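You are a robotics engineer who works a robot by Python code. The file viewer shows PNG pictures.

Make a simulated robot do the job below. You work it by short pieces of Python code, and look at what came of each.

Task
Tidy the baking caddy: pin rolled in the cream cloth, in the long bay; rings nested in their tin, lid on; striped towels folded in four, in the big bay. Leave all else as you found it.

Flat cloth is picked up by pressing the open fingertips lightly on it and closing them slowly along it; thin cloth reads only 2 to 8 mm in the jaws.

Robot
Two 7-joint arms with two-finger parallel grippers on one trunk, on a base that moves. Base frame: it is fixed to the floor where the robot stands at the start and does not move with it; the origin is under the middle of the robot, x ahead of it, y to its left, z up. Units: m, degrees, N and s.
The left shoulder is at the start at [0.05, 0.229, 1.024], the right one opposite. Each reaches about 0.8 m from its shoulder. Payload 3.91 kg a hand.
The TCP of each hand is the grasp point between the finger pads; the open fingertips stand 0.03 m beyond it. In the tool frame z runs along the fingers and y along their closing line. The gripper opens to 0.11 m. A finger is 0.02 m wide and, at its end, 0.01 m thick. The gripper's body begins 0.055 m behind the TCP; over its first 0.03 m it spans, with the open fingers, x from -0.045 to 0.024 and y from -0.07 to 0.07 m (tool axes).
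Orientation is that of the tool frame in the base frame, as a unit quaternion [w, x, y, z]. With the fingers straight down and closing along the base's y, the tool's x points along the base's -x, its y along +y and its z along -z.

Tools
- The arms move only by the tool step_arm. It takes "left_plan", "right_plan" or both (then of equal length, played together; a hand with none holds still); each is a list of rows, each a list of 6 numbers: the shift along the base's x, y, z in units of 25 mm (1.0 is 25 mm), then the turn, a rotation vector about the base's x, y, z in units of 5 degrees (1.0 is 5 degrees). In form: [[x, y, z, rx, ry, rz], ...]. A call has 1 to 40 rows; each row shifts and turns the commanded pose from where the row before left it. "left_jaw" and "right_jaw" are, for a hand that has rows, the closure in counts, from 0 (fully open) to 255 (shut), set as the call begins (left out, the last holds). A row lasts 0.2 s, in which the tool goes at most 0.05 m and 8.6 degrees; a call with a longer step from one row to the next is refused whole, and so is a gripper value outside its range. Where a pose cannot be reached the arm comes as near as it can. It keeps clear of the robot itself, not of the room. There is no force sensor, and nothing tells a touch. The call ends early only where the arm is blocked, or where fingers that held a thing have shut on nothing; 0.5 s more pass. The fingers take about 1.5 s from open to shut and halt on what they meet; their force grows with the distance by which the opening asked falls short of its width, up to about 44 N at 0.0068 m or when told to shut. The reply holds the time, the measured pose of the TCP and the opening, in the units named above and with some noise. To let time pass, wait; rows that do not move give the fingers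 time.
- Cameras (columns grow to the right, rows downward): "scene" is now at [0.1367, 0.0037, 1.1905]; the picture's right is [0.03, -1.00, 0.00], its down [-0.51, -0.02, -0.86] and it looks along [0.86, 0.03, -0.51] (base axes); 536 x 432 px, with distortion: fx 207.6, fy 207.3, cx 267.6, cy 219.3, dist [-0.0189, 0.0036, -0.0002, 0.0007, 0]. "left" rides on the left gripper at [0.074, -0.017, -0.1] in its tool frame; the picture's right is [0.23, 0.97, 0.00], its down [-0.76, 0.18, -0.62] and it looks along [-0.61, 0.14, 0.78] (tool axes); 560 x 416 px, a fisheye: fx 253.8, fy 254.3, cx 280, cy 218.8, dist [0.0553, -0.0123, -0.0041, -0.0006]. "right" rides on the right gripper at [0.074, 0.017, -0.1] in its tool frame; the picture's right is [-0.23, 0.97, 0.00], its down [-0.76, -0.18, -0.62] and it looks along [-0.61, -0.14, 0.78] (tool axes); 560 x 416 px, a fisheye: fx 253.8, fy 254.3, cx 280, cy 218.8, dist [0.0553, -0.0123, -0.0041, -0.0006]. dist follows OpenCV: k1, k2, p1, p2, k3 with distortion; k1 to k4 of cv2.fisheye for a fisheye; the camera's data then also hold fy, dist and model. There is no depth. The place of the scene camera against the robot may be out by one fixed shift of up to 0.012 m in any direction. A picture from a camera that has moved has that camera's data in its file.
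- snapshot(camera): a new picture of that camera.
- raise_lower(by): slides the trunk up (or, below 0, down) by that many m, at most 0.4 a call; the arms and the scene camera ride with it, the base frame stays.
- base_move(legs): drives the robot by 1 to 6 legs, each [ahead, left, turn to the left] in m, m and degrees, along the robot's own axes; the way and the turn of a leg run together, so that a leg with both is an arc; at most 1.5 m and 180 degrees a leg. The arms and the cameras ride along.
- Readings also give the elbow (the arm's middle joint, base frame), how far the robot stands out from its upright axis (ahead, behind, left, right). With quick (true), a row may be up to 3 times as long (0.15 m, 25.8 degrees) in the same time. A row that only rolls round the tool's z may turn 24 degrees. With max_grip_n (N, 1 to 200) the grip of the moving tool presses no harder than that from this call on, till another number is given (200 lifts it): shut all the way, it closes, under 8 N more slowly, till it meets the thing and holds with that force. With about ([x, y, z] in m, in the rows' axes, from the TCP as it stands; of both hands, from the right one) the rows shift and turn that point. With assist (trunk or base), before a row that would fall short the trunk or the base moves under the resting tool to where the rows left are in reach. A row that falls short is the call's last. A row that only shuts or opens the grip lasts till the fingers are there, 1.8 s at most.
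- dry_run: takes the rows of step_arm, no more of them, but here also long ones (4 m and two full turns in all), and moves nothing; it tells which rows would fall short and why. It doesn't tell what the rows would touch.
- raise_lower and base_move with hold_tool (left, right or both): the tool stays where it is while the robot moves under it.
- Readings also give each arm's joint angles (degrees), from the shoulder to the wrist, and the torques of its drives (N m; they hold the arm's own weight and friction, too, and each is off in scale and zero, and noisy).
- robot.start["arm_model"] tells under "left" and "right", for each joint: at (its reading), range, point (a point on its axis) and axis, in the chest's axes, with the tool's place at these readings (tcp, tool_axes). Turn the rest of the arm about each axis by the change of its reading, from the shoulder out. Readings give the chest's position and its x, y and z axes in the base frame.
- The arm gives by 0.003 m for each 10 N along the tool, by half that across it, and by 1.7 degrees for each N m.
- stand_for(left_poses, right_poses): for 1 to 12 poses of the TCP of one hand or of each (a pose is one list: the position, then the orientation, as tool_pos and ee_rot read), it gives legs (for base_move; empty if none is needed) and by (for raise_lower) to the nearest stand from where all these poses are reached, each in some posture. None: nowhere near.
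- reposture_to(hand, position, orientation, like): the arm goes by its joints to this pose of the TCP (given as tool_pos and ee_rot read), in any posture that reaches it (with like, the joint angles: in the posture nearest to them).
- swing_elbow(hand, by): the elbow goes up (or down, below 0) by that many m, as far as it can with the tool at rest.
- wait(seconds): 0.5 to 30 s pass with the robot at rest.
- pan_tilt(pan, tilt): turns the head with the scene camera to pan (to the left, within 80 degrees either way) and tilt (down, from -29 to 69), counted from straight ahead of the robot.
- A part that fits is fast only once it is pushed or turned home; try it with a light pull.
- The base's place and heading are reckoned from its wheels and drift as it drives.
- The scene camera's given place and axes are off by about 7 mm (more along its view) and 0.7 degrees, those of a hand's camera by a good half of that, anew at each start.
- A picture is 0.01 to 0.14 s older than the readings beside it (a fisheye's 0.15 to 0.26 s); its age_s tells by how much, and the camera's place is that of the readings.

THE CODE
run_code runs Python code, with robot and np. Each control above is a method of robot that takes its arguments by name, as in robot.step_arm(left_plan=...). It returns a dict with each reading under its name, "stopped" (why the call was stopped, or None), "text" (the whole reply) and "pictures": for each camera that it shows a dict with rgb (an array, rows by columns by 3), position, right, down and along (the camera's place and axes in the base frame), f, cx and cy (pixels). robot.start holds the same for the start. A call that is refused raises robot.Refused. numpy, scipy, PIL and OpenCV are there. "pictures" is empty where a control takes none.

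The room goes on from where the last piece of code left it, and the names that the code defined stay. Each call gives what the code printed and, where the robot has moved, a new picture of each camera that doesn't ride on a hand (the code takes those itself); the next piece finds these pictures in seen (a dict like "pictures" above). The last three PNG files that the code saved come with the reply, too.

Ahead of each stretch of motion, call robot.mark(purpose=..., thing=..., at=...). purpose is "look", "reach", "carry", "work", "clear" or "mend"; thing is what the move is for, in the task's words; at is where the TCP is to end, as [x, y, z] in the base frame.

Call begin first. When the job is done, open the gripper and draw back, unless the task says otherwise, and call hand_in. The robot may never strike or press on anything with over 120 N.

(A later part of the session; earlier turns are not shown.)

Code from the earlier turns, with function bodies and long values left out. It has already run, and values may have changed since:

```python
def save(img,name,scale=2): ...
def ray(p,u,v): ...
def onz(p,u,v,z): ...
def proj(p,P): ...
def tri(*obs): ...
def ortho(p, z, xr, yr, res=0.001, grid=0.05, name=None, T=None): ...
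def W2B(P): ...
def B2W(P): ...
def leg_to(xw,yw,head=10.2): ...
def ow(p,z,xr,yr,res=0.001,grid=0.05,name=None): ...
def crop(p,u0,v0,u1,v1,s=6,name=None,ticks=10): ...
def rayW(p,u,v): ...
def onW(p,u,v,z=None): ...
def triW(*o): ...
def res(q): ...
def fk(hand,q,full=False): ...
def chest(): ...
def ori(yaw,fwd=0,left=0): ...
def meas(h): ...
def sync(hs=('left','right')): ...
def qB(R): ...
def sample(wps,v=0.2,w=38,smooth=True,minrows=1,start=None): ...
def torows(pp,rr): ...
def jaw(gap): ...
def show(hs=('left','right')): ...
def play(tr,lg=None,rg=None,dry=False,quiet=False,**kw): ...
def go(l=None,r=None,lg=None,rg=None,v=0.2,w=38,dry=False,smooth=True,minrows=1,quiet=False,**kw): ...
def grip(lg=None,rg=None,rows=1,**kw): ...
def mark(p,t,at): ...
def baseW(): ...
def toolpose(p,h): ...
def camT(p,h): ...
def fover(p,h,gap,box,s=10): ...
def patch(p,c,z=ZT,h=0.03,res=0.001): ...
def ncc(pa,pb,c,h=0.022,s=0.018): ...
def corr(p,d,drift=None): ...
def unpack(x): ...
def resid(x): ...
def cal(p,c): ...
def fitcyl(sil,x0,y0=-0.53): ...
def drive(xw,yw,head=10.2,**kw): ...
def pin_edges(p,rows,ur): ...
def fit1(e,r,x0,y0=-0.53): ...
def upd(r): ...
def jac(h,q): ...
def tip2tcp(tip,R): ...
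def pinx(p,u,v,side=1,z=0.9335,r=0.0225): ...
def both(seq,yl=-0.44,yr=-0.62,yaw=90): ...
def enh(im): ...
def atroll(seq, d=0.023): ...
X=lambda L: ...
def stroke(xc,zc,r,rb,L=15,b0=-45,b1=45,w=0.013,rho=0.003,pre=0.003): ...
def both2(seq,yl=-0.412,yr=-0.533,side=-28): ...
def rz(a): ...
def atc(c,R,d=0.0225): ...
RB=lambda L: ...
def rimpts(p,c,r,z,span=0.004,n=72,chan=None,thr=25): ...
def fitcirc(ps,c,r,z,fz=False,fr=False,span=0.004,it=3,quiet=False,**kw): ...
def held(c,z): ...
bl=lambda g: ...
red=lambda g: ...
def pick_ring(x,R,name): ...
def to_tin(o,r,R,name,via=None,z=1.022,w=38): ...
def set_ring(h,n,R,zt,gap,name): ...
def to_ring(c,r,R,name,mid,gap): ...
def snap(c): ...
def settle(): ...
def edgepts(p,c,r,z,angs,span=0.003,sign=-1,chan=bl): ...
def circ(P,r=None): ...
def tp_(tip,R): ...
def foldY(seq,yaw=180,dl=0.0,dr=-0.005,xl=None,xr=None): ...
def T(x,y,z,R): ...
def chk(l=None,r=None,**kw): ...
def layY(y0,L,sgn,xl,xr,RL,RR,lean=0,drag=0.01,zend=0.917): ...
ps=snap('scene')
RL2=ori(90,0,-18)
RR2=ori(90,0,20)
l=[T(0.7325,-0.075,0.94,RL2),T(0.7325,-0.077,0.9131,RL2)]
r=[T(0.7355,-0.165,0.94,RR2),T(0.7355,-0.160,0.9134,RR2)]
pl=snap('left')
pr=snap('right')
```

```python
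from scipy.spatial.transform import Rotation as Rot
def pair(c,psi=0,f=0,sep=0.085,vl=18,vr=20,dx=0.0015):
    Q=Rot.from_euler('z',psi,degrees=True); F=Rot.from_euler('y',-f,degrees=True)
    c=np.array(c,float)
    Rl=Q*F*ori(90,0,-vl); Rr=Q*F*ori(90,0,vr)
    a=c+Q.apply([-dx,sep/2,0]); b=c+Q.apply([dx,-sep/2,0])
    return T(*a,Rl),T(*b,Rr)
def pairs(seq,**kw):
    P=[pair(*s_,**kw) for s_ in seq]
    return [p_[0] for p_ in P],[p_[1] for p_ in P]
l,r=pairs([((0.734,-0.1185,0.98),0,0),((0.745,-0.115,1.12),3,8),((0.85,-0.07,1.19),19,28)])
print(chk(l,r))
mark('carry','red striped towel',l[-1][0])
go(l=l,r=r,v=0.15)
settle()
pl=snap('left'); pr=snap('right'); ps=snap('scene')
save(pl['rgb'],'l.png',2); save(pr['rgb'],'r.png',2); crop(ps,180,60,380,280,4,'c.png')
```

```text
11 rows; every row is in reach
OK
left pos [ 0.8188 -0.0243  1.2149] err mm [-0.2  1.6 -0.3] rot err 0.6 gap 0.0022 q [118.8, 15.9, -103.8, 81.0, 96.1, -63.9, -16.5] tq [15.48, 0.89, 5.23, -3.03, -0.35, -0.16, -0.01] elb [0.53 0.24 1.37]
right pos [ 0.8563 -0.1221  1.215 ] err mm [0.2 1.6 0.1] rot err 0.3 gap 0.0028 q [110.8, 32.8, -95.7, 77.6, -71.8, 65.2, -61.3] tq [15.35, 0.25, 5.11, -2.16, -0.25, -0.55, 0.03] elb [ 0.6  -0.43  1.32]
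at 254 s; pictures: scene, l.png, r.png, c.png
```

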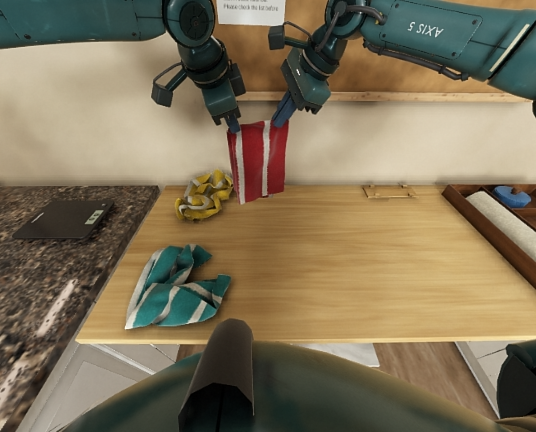

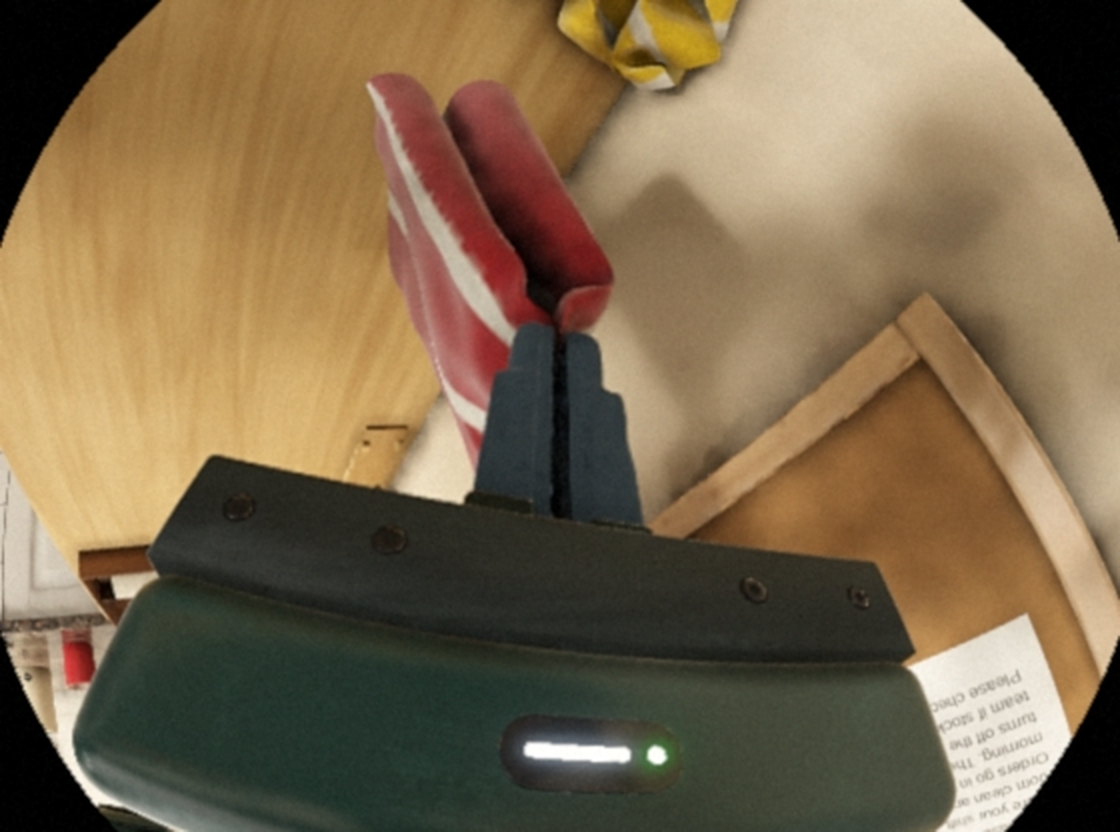

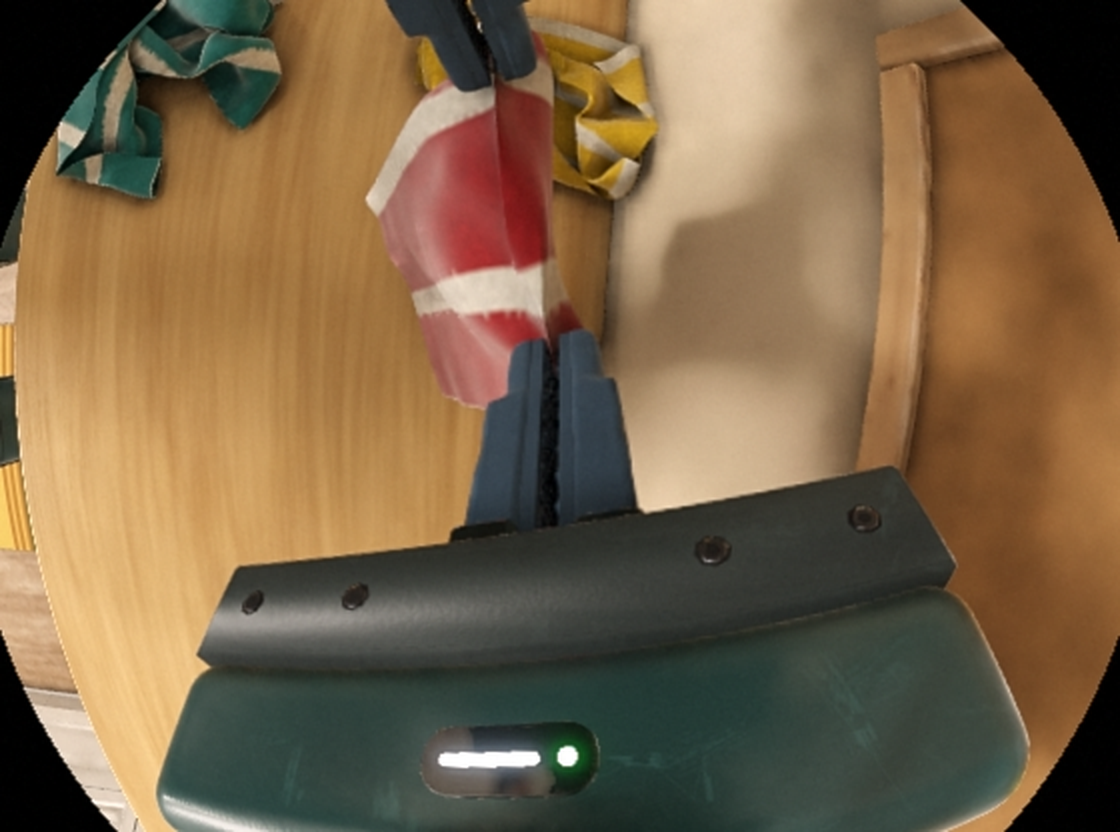

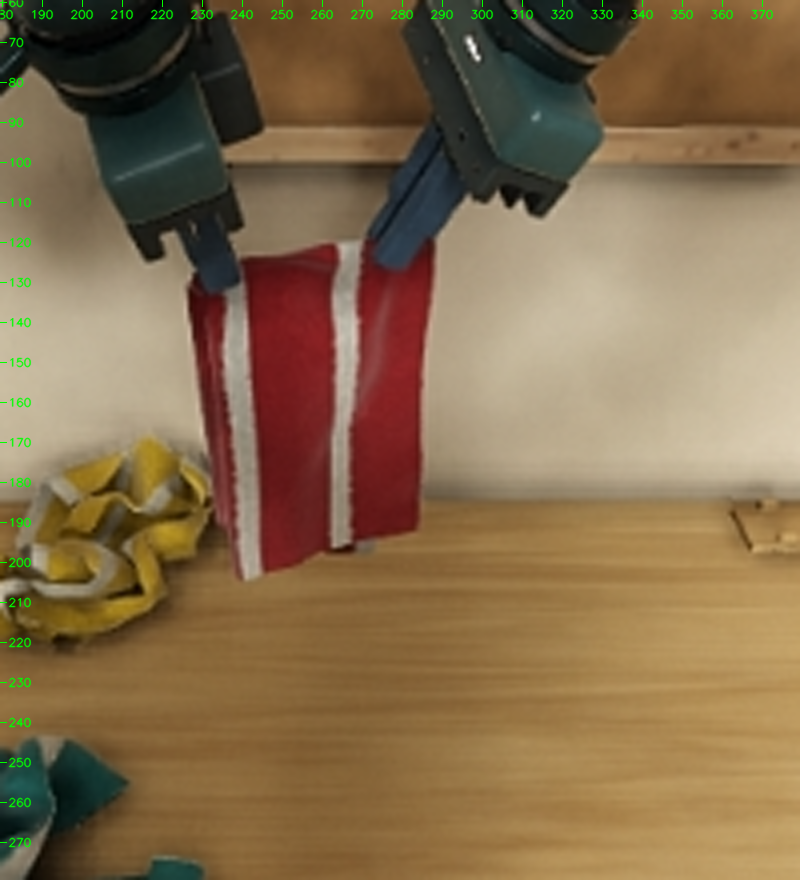

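```python
mark('carry','red striped towel',np.array([0.77,-0.91,1.215]))
drive(0.195,-0.765,head=-1.5)
print(baseW()); show()
settle()
pl=snap('left'); pr=snap('right'); ps=snap('scene')
save(pl['rgb'],'l.png',2); save(pr['rgb'],'r.png',2); ow(ps,0.947,(0.45,1.05),(-1.15,-0.65),res=0.0007,grid=0.05,name='a.png')
```

```text
base (array([ 0.1871, -0.7708]), -2.4) None [0.3224, -0.7276, 1.2241]
(array([ 0.1871, -0.7708]), -2.4)
left pos [ 0.7465 -0.8984  1.2148] err mm [0. 0. 0.] rot err 0.0 gap 0.0022 q [118.8, 15.9, -103.7, 80.9, 96.2, -63.9, -16.5] tq [15.47, 2.03, 5.13, -2.43, -0.42, -0.18, 0.05] elb [ 0.56 -0.55  1.37]
right pos [ 0.7478 -1.0036  1.2147] err mm [0. 0. 0.] rot err 0.0 gap 0.0028 q [110.6, 33.0, -95.5, 77.5, -71.5, 65.4, -62.2] tq [15.11, 0.07, 5.25, -2.32, -0.25, -0.51, 0.1] elb [ 0.4  -1.21  1.32]
at 262 s; pictures: scene, l.png, r.png, a.png
```

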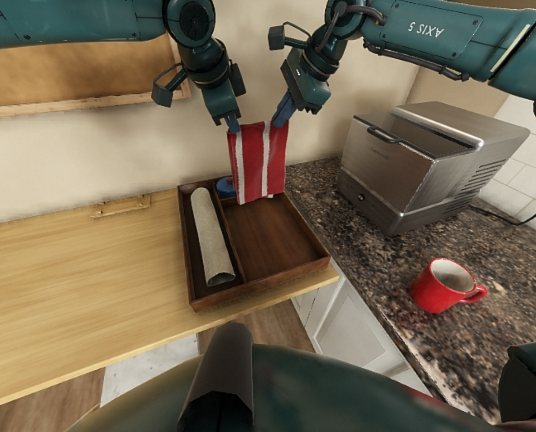

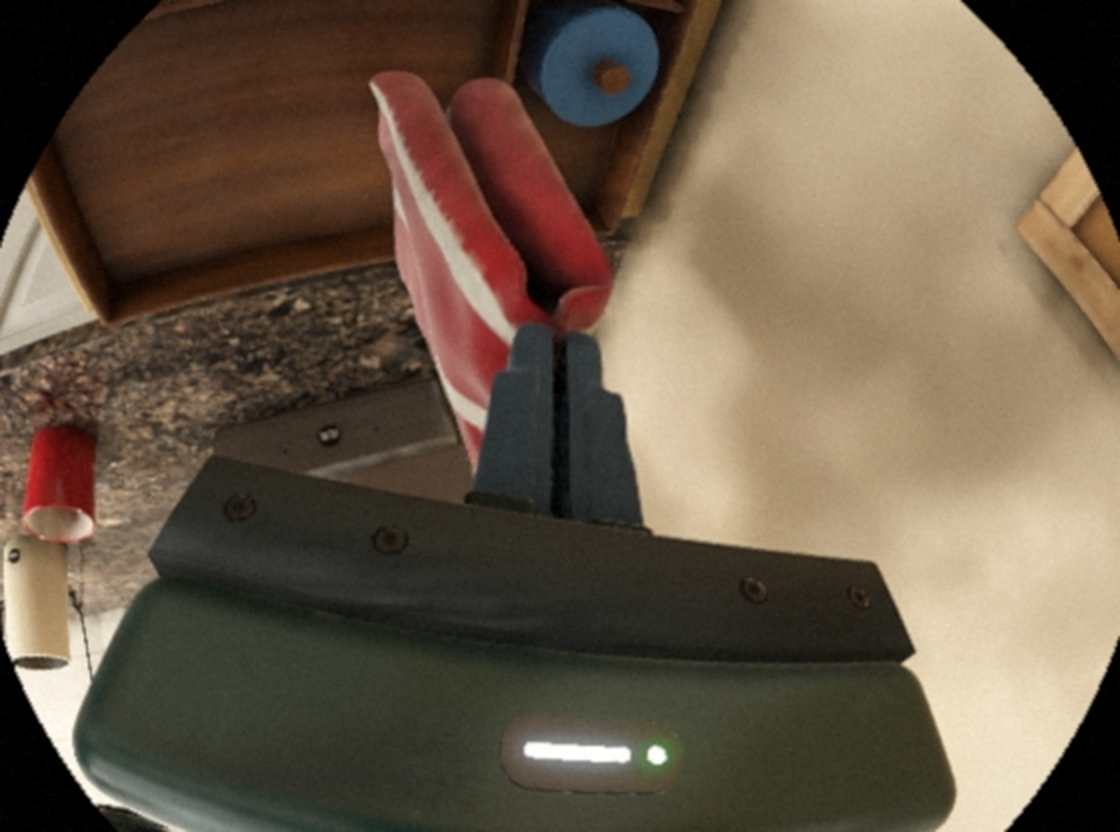

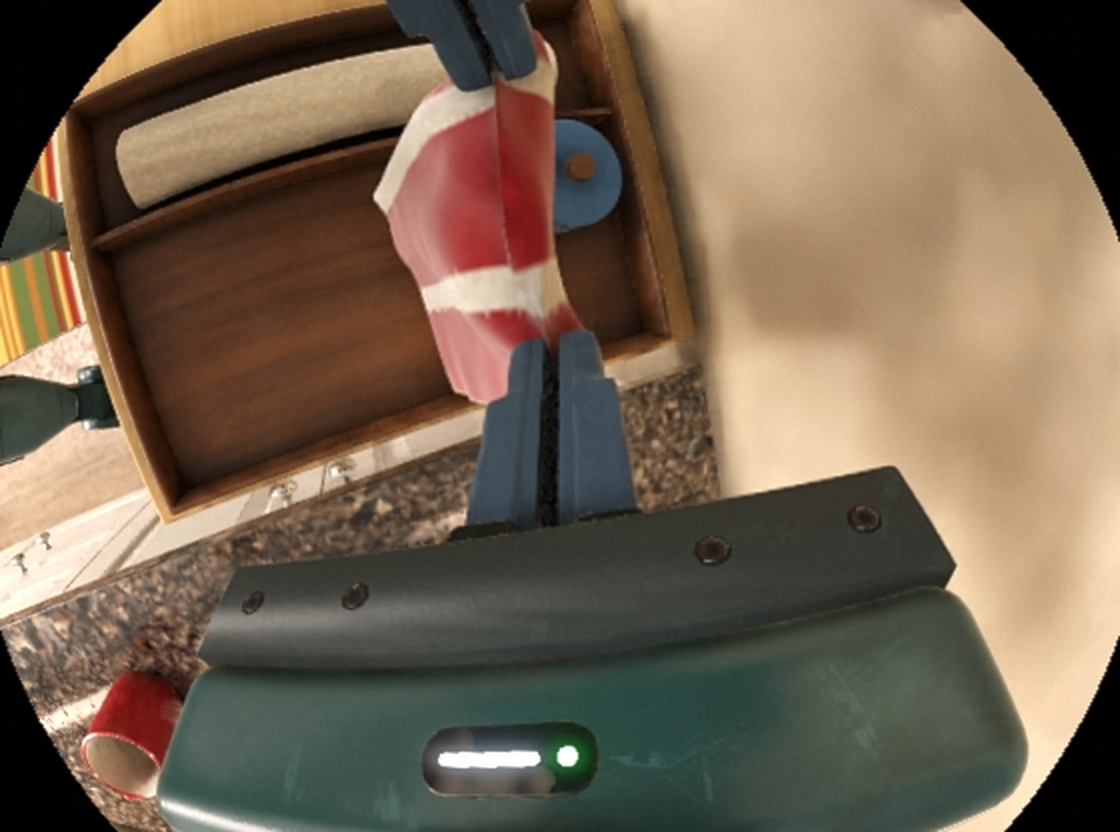

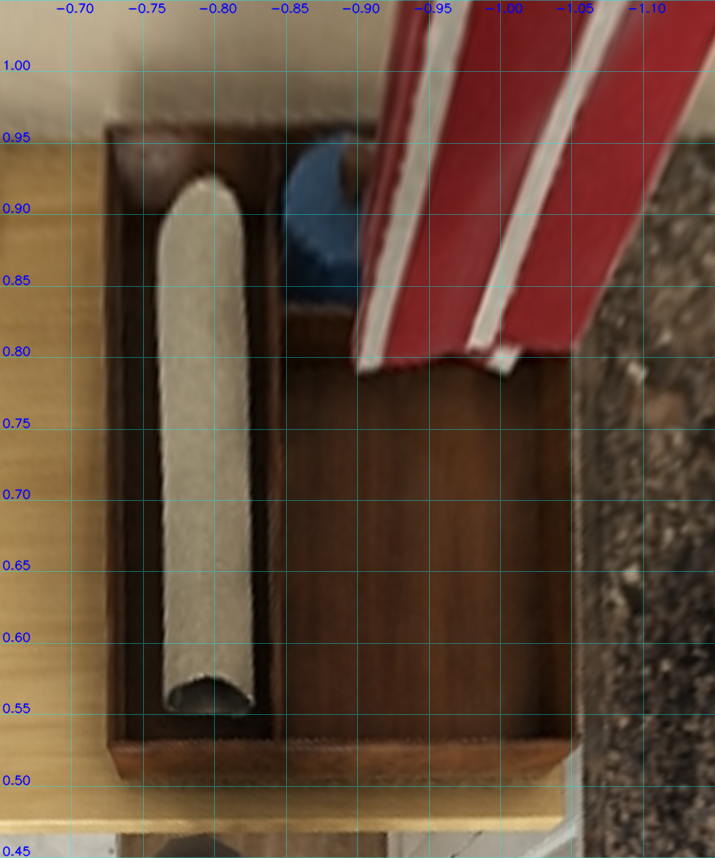

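```python
ow(pr,0.947,(0.45,1.05),(-1.15,-0.65),res=0.0007,grid=0.05,name='a.png')
ow(pl,0.947,(0.45,1.05),(-1.15,-0.65),res=0.0007,grid=0.05,name='b.png')
crop(ps,220,160,300,220,12,'c.png')
print(triW((pl,185,41),(pr,187,99),(ps,241,204)))
print(triW((pr,227,197),(ps,284,192)))
```

```text
(array([ 0.7386, -0.894 ,  0.9967]), [0.0052, 0.0058, 0.0039])
(array([ 0.7614, -1.0307,  0.9807]), [0.0017, 0.0017])
at 262 s; pictures: a.png, b.png, c.png
```

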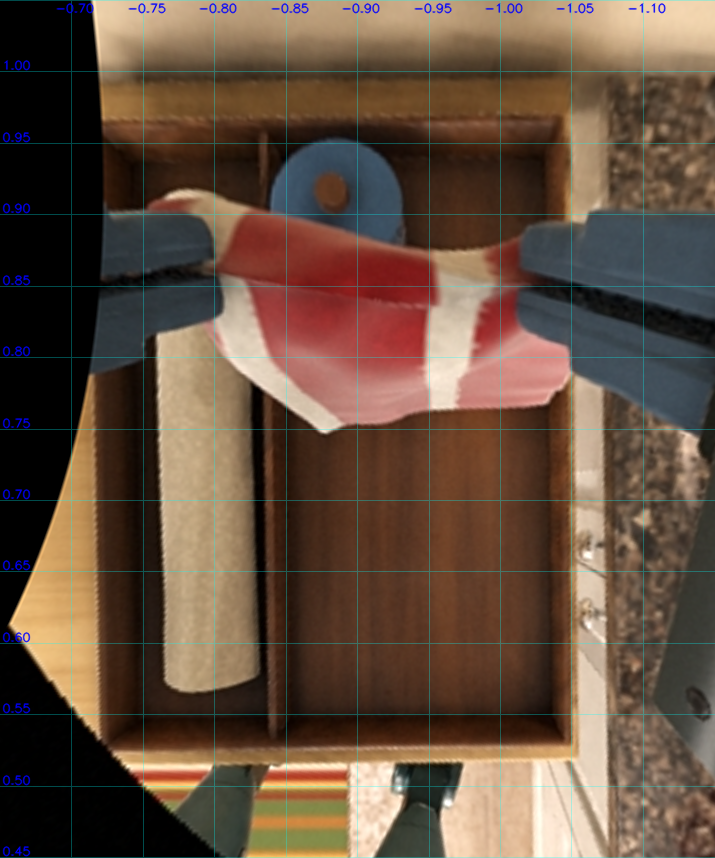

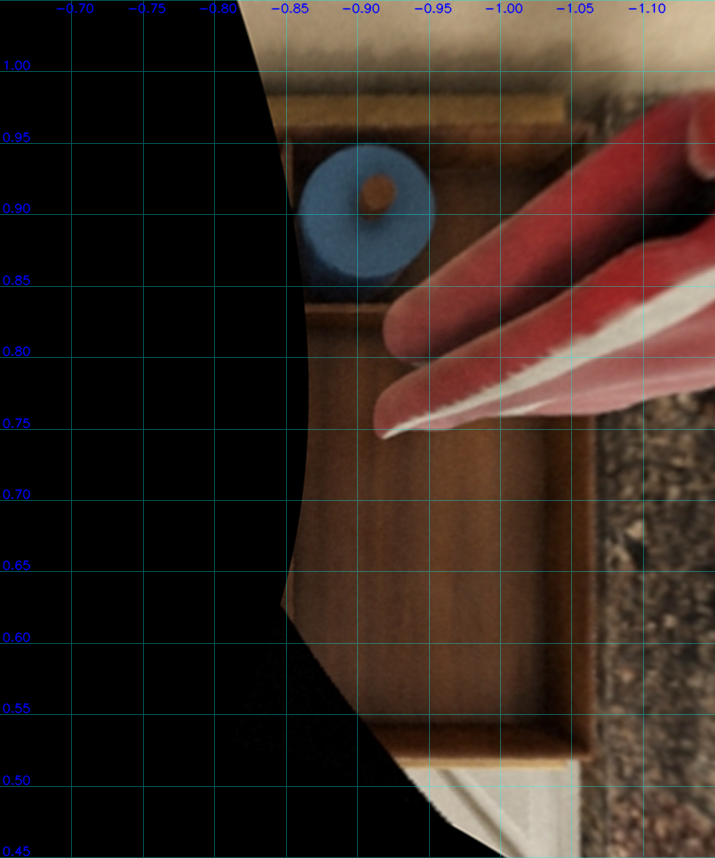

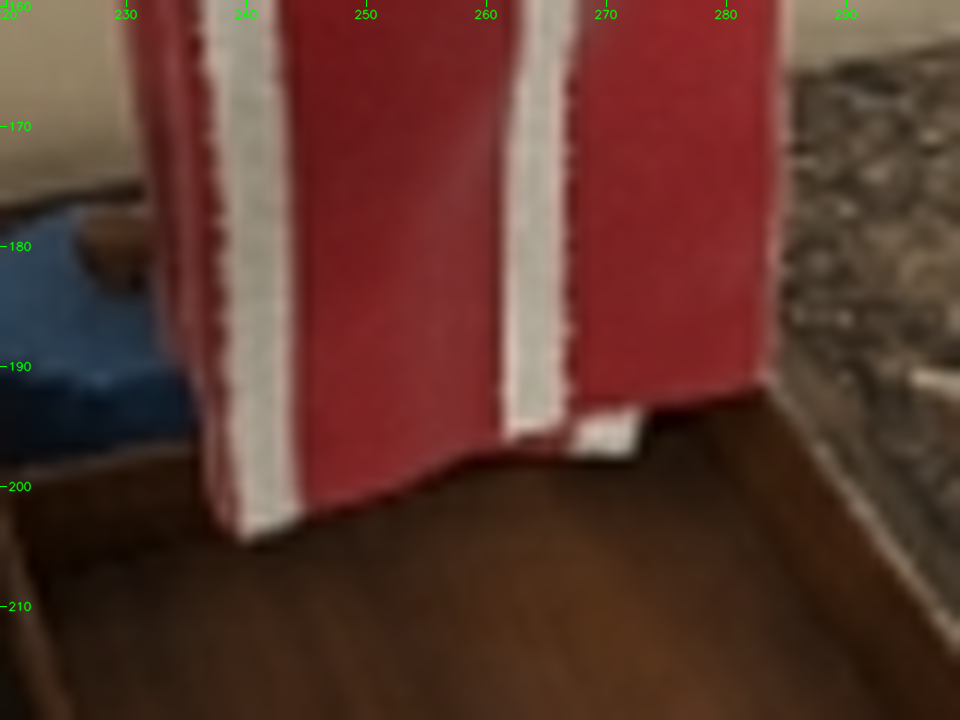

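```python
def handpts(h,pose):
    P,R=pose
    g=[[x,y,z] for x in (-0.045,-0.01,0.024) for y in np.linspace(-0.07,0.07,9) for z in (-0.055,-0.085)]
    s_=-1 if h=='left' else 1
    g+=[[0.074+a_,s_*0.017+b_,-0.1+c_] for a_ in (-.02,.02) for b_ in (-.02,.02) for c_ in (-.03,.012)]
    return P+R.apply(np.array(g))
def lowest(h,pose,xr=(0.5,1.0)):
    Q=handpts(h,pose); m=(Q[:,0]>xr[0])&(Q[:,0]<xr[1]); i=np.argmin(np.where(m,Q[:,2],9)); return Q[i].round(3)
def layBay(x0,yc,zf,L=0.197,f0=28,f1=22,**kw):
    pts=[(-0.012,L+0.025),(0.004,L+0.002),(0.035,L-0.010),(0.072,L-0.032),(0.11,L-0.067),(0.148,0.085),(0.176,0.045),(0.192,0.017)]
    return pairs([((x0-d_,yc,zf+z_),0,f0+(f1-f0)*i/7) for i,(d_,z_) in enumerate(pts)],**kw)
l,r=layBay(0.787,-0.943,0.914,vl=15,vr=20)
print(chk(l,r)); print(lowest('left',l[-1]),lowest('right',r[-1]))
mark('carry','red striped towel',l[-1][0])
go(l=l,r=r,v=0.10)
settle()
pl=snap('left'); pr=snap('right'); ps=snap('scene')
save(pl['rgb'],'l.png',2); save(pr['rgb'],'r.png',2); crop(ps,170,160,350,320,5,'c.png')
```

```text
12 rows; every row is in reach
OK
[ 0.5   -0.855  0.975] [ 0.507 -1.057  0.965]
left pos [ 0.5825 -0.8929  0.9585] err mm [-0.2 -0.1  0.6] rot err 0.3 gap 0.0022 q [101.5, 9.0, -119.8, 111.5, 60.2, -57.4, 35.1] tq [12.62, 0.42, 4.88, -0.29, -0.14, -0.09, -0.03] elb [ 0.59 -0.6   1.28]
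right pos [ 0.5857 -0.9959  0.9575] err mm [-0.2 -0.1  0.4] rot err 0.1 gap 0.0028 q [92.3, 51.9, -113.3, 117.6, -106.6, 41.7, -35.0] tq [11.1, -0.24, 4.96, 0.91, -0.01, -0.4, 0.06] elb [ 0.34 -1.28  1.23]
at 267 s; pictures: scene, l.png, r.png, c.png
```

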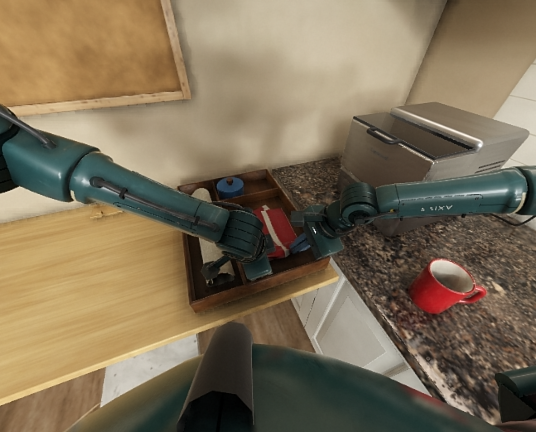

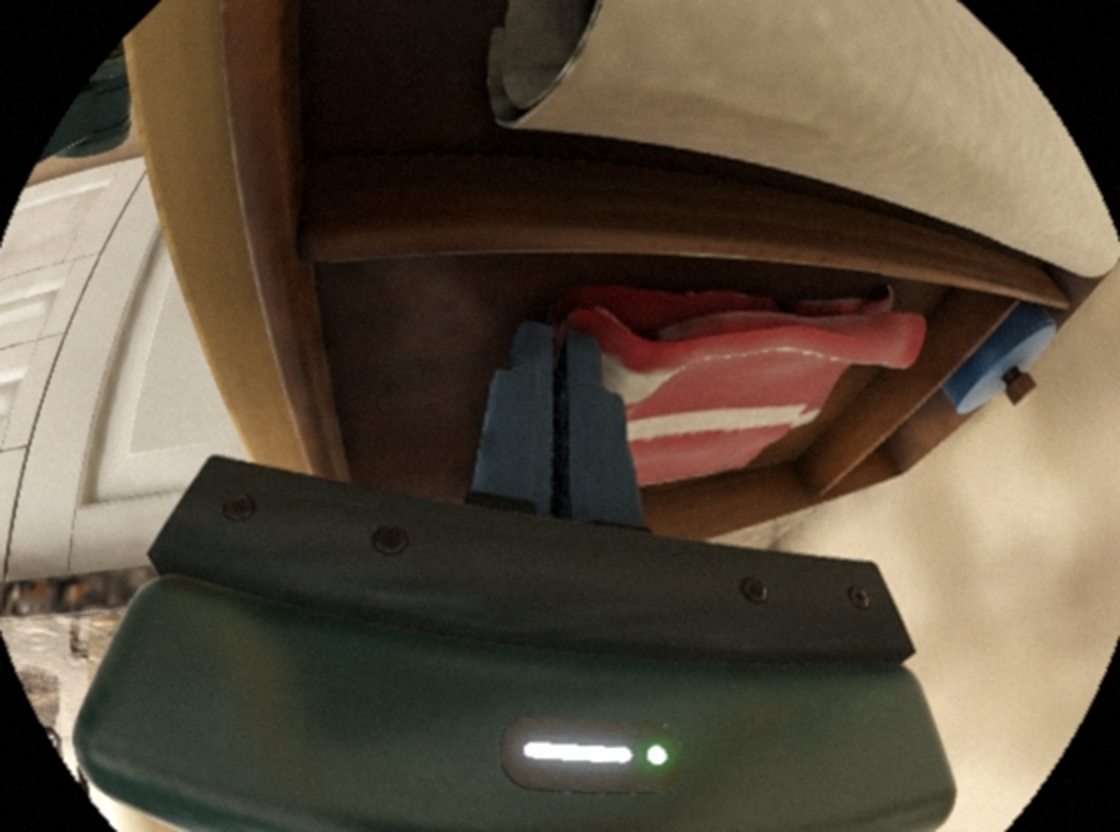

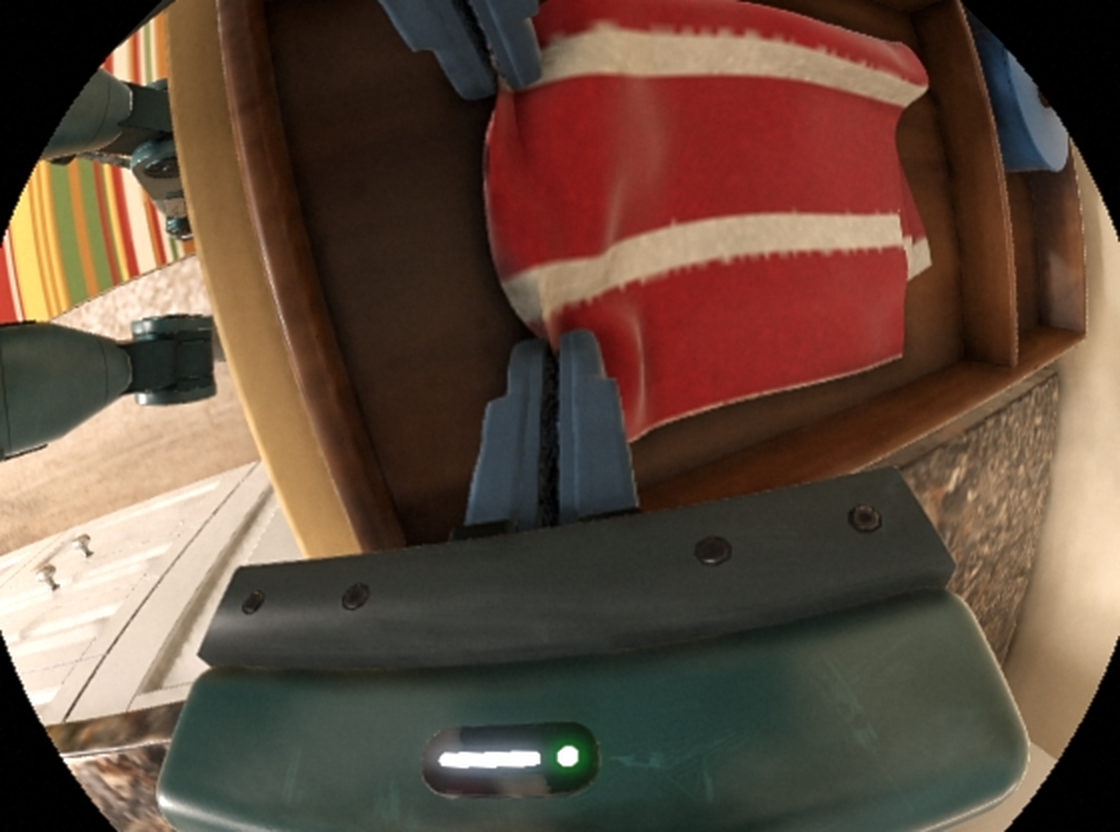

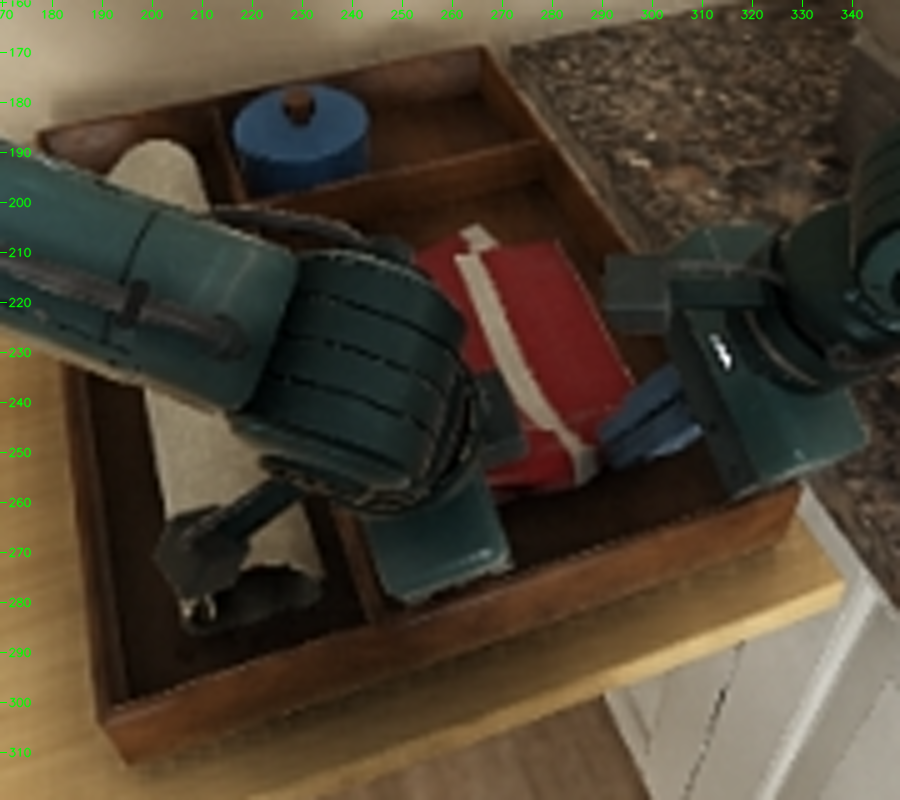

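```python
mark('clear','red striped towel',pair((0.62,-0.93,1.06),0,15,sep=0.16,vl=10,vr=10)[0][0])
grip(lg=0.016,rg=0.016)
l1,r1=pair((0.577,-0.943,0.933),0,22,vl=15,vr=20)
l2,r2=pair((0.575,-0.943,0.975),0,20,sep=0.10,vl=13,vr=17)
l3,r3=pair((0.66,-0.93,1.07),0,10,sep=0.24,vl=5,vr=5)
go(l=[l1],r=[r1],v=0.06,quiet=True)
go(l=[l2,l3],r=[r2,r3],lg=0.04,rg=0.04,v=0.16)
settle()
pl=snap('left'); pr=snap('right'); ps=snap('scene')
ow(pr,0.918,(0.50,0.88),(-1.08,-0.82),res=0.0004,grid=0.05,name='a.png'); ow(pl,0.918,(0.50,0.88),(-1.08,-0.82),res=0.0004,grid=0.05,name='b.png'); crop(ps,190,170,330,290,7,'c.png')
```

```text
left pos [ 0.5826 -0.893   0.9574] err mm [-0.1 -0.2 -0.5] rot err 0.1 gap 0.0164 q [101.4, 8.9, -119.8, 111.4, 60.1, -57.4, 35.1] tq [12.67, 0.21, 5.48, -0.19, -0.25, -0.08, 0.04] elb [ 0.59 -0.6   1.28]
right pos [ 0.5857 -0.996   0.9575] err mm [-0.3 -0.2  0.4] rot err 0.1 gap 0.0156 q [92.3, 51.9, -113.3, 117.6, -106.5, 41.7, -35.1] tq [11.14, -0.97, 5.17, 0.53, -0.03, -0.61, 0.03] elb [ 0.34 -1.28  1.23]
left pos [ 0.6533 -0.8073  1.0993] err mm [-0.1  0.  -0.1] rot err 0.2 gap 0.0402 q [116.2, 25.8, -110.5, 103.3, 101.4, -71.2, -4.4] tq [13.38, -0.44, 5.59, -1.48, -0.19, 0.05, 0.05] elb [ 0.57 -0.5   1.34]
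right pos [ 0.6563 -1.0531  1.0998] err mm [-0.  -0.4  0.4] rot err 0.5 gap 0.0396 q [109.3, 40.9, -105.8, 94.3, -77.7, 75.2, -51.5] tq [14.04, -1.31, 6.0, -1.26, 0.07, -0.18, 0.07] elb [ 0.38 -1.24  1.3 ]
at 272 s; pictures: scene, a.png, b.png, c.png
```

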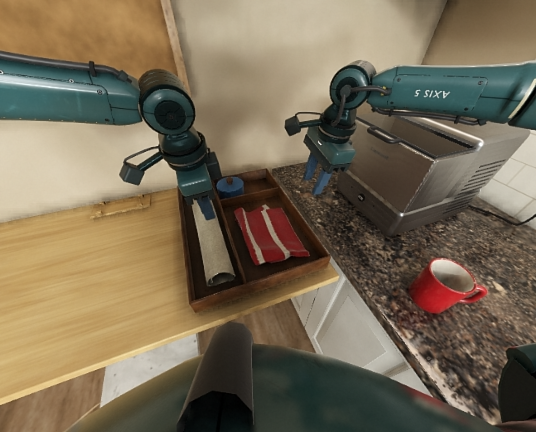

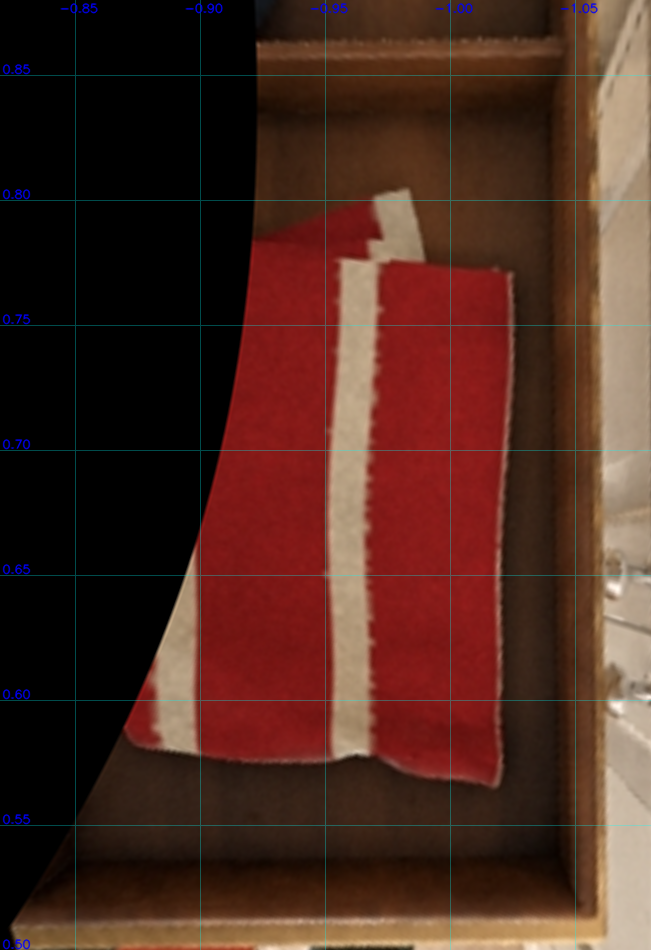

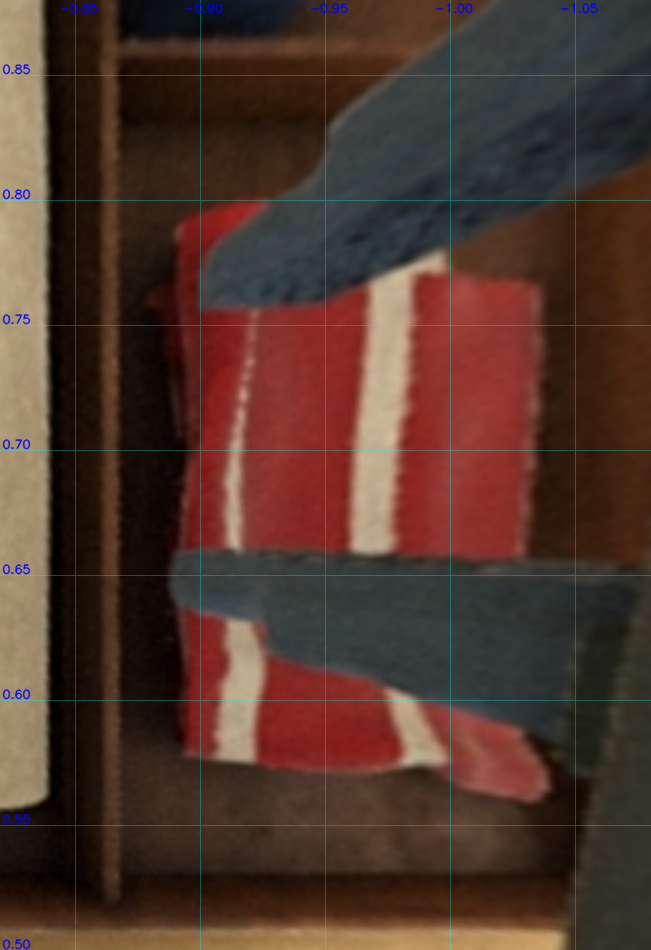

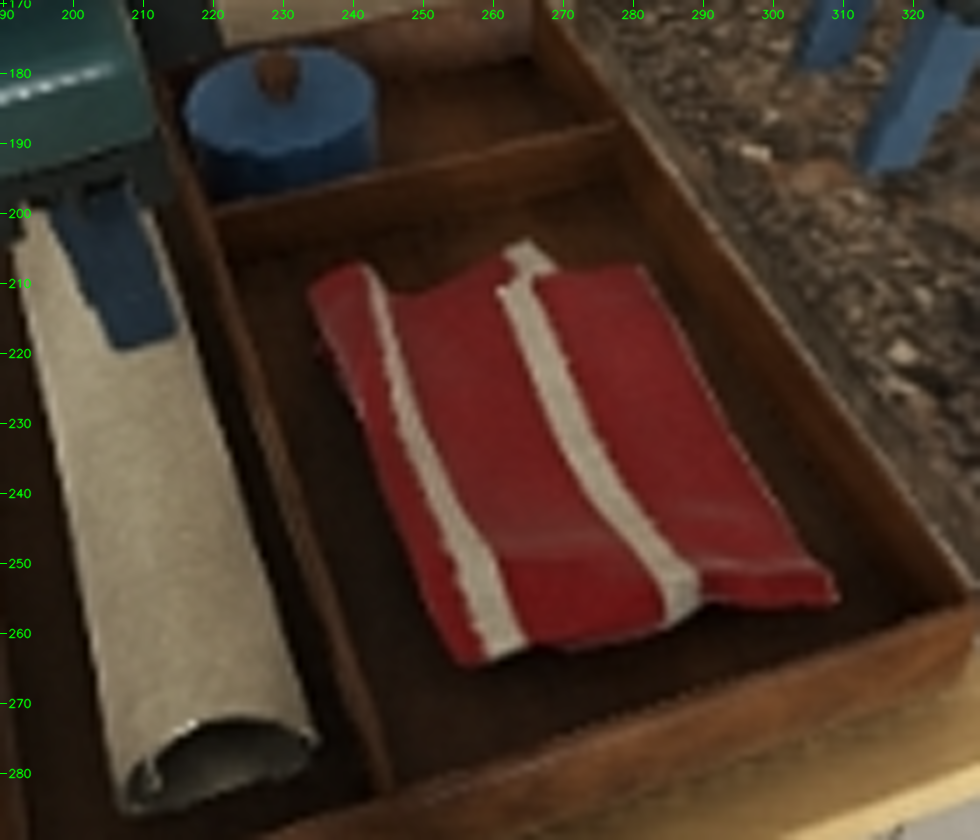

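```python
Rl=ori(90,0,-15); Rr=ori(90,20,0)
l=[T(0.77,-0.93,1.0,ori(90,3,-12)),T(0.789,-0.968,0.936,Rl)]
r=[T(0.66,-1.02,1.0,ori(90,16,2)),T(0.664,-1.022,0.936,Rr)]
print(chk(l,r))
from scipy.spatial.distance import cdist
for dy in (0,-0.04):
    lp=T(0.789,-0.968+dy,0.917,Rl); rp=T(0.664,-1.022,0.917,Rr)
    print(cdist(handpts('left',lp),handpts('right',rp)).min(),lowest('left',lp),lowest('right',rp))
```

```text
9 rows; left hand would fall short: row 9 (row 9: the arm is stretched; short by 0.008 m and 0.0 degrees; the last pose is in reach with the trunk moved by -0.1 m; with assist the robot looks for a place from which the rows are in reach)
left hand would fall short: row 9 (row 9: the arm is stretched; short by 0.008 m and 0.0 degrees; the last pose is in reach with the trunk moved by -0.1 m; with assist the robot looks for a place from which the rows are in reach)
0.02255553961305584 [ 0.719 -0.923  0.993] [ 0.569 -1.067  0.973]
0.021032282030908032 [ 0.719 -0.963  0.993] [ 0.569 -1.067  0.973]
at 272 s; pictures: scene
```

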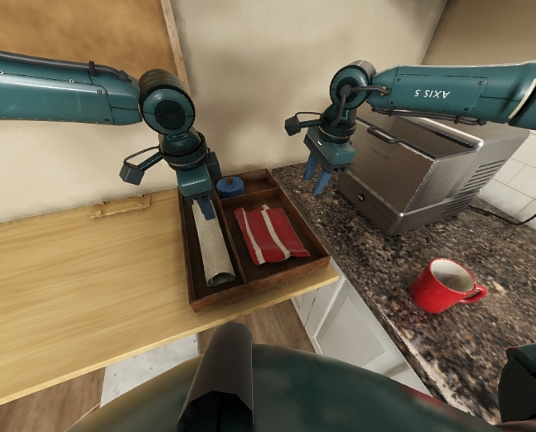

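```python
Rl=ori(90,17,-12); Rr=ori(90,9,0)
l=[T(0.63,-0.96,1.01,ori(90,15,-10)),T(0.642,-1.026,0.934,Rl)]
r=[T(0.775,-1.03,1.02,ori(90,10,4)),T(0.790,-0.972,0.932,Rr)]
print(chk(l+[T(0.642,-1.026,0.915,Rl)]*2,r+[T(0.790,-0.972,0.915,Rr),T(0.788,-1.012,0.915,Rr)]))
for a_,b_ in zip(l,r): print(cdist(handpts('left',a_),handpts('right',b_)).min())
for dy in (0,-0.04):
    lp=T(0.642,-1.026,0.917,Rl); rp=T(0.79,-0.972+dy,0.917,Rr)
    print(cdist(handpts('left',lp),handpts('right',rp)).min(),lowest('left',lp),lowest('right',rp))
```

```text
11 rows; every row is in reach
OK
0.027911062198651186
0.01786593240965673
0.018571790092427674 [ 0.552 -0.985  0.971] [ 0.708 -1.017  0.99 ]
0.01861955479818584 [ 0.552 -0.985  0.971] [ 0.708 -1.057  0.99 ]
at 272 s; pictures: scene
```

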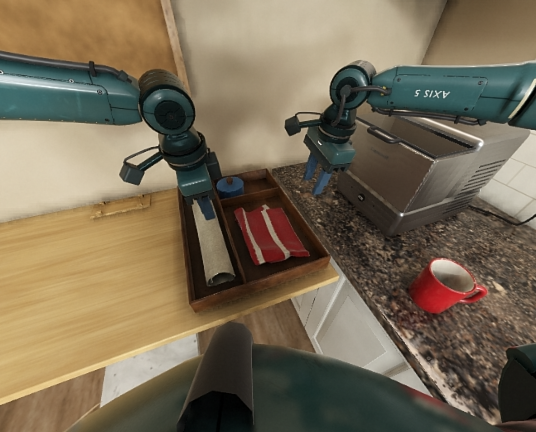

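```python
Rl=ori(90,18,-12)
l=[T(0.625,-0.86,1.04,ori(90,15,-8)),T(0.625,-0.98,0.99,ori(90,18,-11)),T(0.635,-1.026,0.934,Rl)]
r=[T(0.76,-1.04,1.04,ori(90,10,4)),T(0.795,-0.995,0.985,ori(90,9,2)),T(0.790,-0.972,0.932,Rr)]
for a_,b_ in zip(l,r): print(cdist(handpts('left',a_),handpts('right',b_)).min())
mark('mend','red striped towel',r[-1][0])
go(l=l,r=r,lg=0,rg=0,v=0.14)
settle()
pl=snap('left'); pr=snap('right')
save(pl['rgb'],'l.png',2); save(pr['rgb'],'r.png',2); ow(pr,0.916,(0.70,0.86),(-1.06,-0.86),res=0.0002,grid=0.01,name='a.png')
```

```text
0.09202755001380022
0.0428030002572833
0.0260309408549138
left pos [ 0.6255 -1.0201  0.9619] err mm [-0.4 -0.3 -0. ] rot err 0.2 gap 0.0 q [96.7, -11.4, -115.0, 73.3, 83.3, -57.2, 10.7] tq [15.01, 0.97, 5.07, -1.28, -0.3, 0.09, 0.08] elb [ 0.56 -0.7   1.25]
right pos [ 0.7856 -0.9721  0.9624] err mm [ 0.3 -0.1  0.8] rot err 0.2 gap 0.0 q [90.2, 6.3, -109.4, 47.7, -80.8, 68.1, -61.4] tq [17.2, -0.41, 3.87, -1.71, 0.02, -0.22, 0.01] elb [ 0.49 -1.09  1.22]
at 276 s; pictures: scene, l.png, r.png, a.png
```

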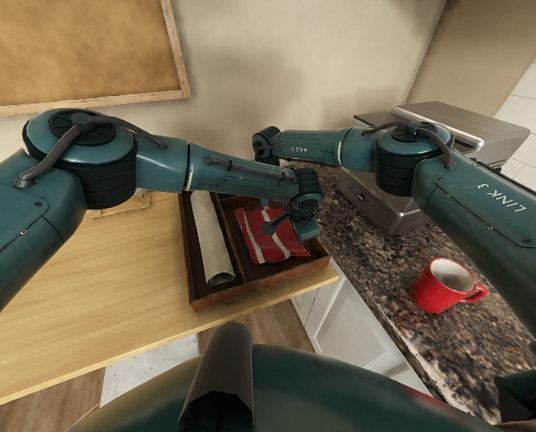

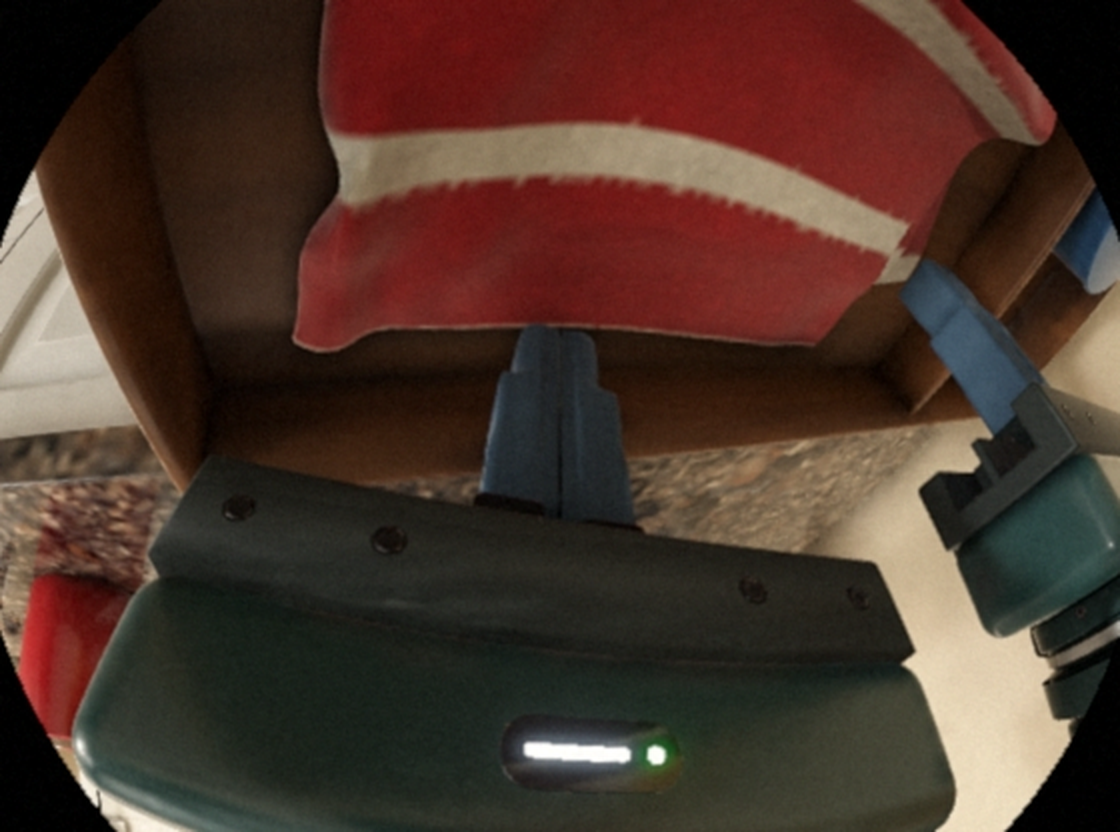

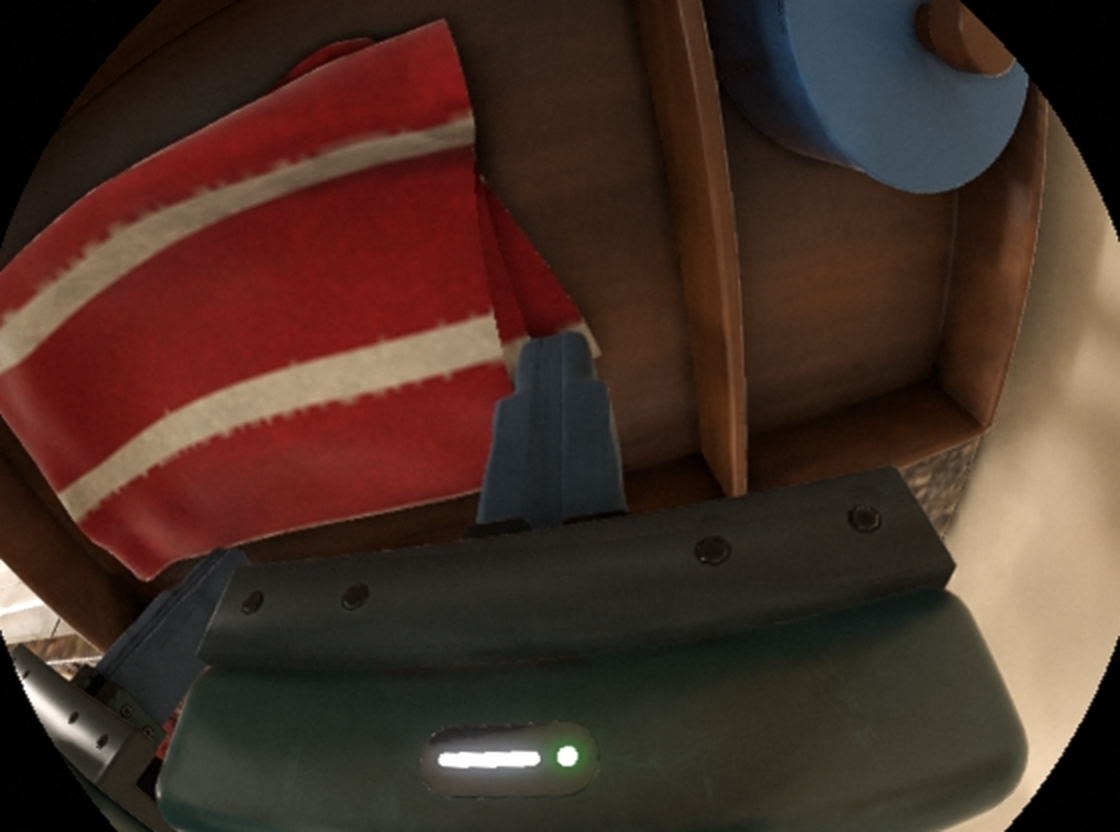

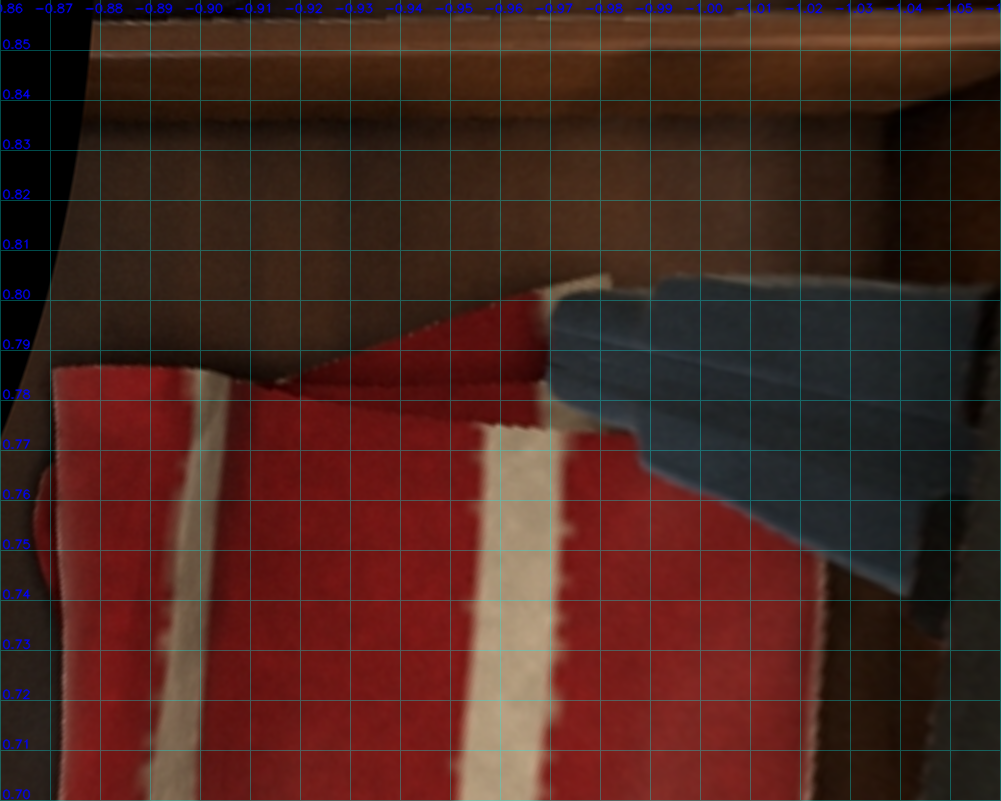

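```python
go(l=[T(0.635,-1.026,0.9192,Rl)],r=[T(0.786,-0.972,0.9163,Rr)],v=0.04)
go(r=[T(0.7835,-1.008,0.9163,Rr)],v=0.03)
settle()
pl=snap('left'); pr=snap('right')
save(pl['rgb'],'l.png',2); save(pr['rgb'],'r.png',2); ow(pr,0.916,(0.70,0.86),(-1.06,-0.86),res=0.0002,grid=0.01,name='a.png')
```

```text
left pos [ 0.6259 -1.0198  0.9506] err mm [-0.   0.   3.5] rot err 0.2 gap 0.0 q [95.3, -11.7, -115.8, 72.6, 82.0, -56.4, 11.2] tq [10.78, 0.27, 2.64, -0.24, 0.0, 0.09, 0.07] elb [ 0.56 -0.7   1.24]
right pos [ 0.7822 -0.9721  0.9497] err mm [ 0.9 -0.1  3.8] rot err 0.3 gap 0.0 q [89.1, 6.8, -109.9, 48.7, -81.6, 66.5, -60.6] tq [14.26, -0.19, 2.55, -0.33, 0.2, 0.12, 0.04] elb [ 0.49 -1.09  1.21]
right pos [ 0.7792 -1.0064  0.9497] err mm [0.4 1.6 3.8] rot err 0.3 gap 0.0 q [89.3, 11.2, -109.6, 50.5, -81.5, 66.2, -63.4] tq [14.11, 0.81, 2.02, -1.23, -0.21, 0.09, 0.02] elb [ 0.48 -1.11  1.21]
at 279 s; pictures: scene, l.png, r.png, a.png
```

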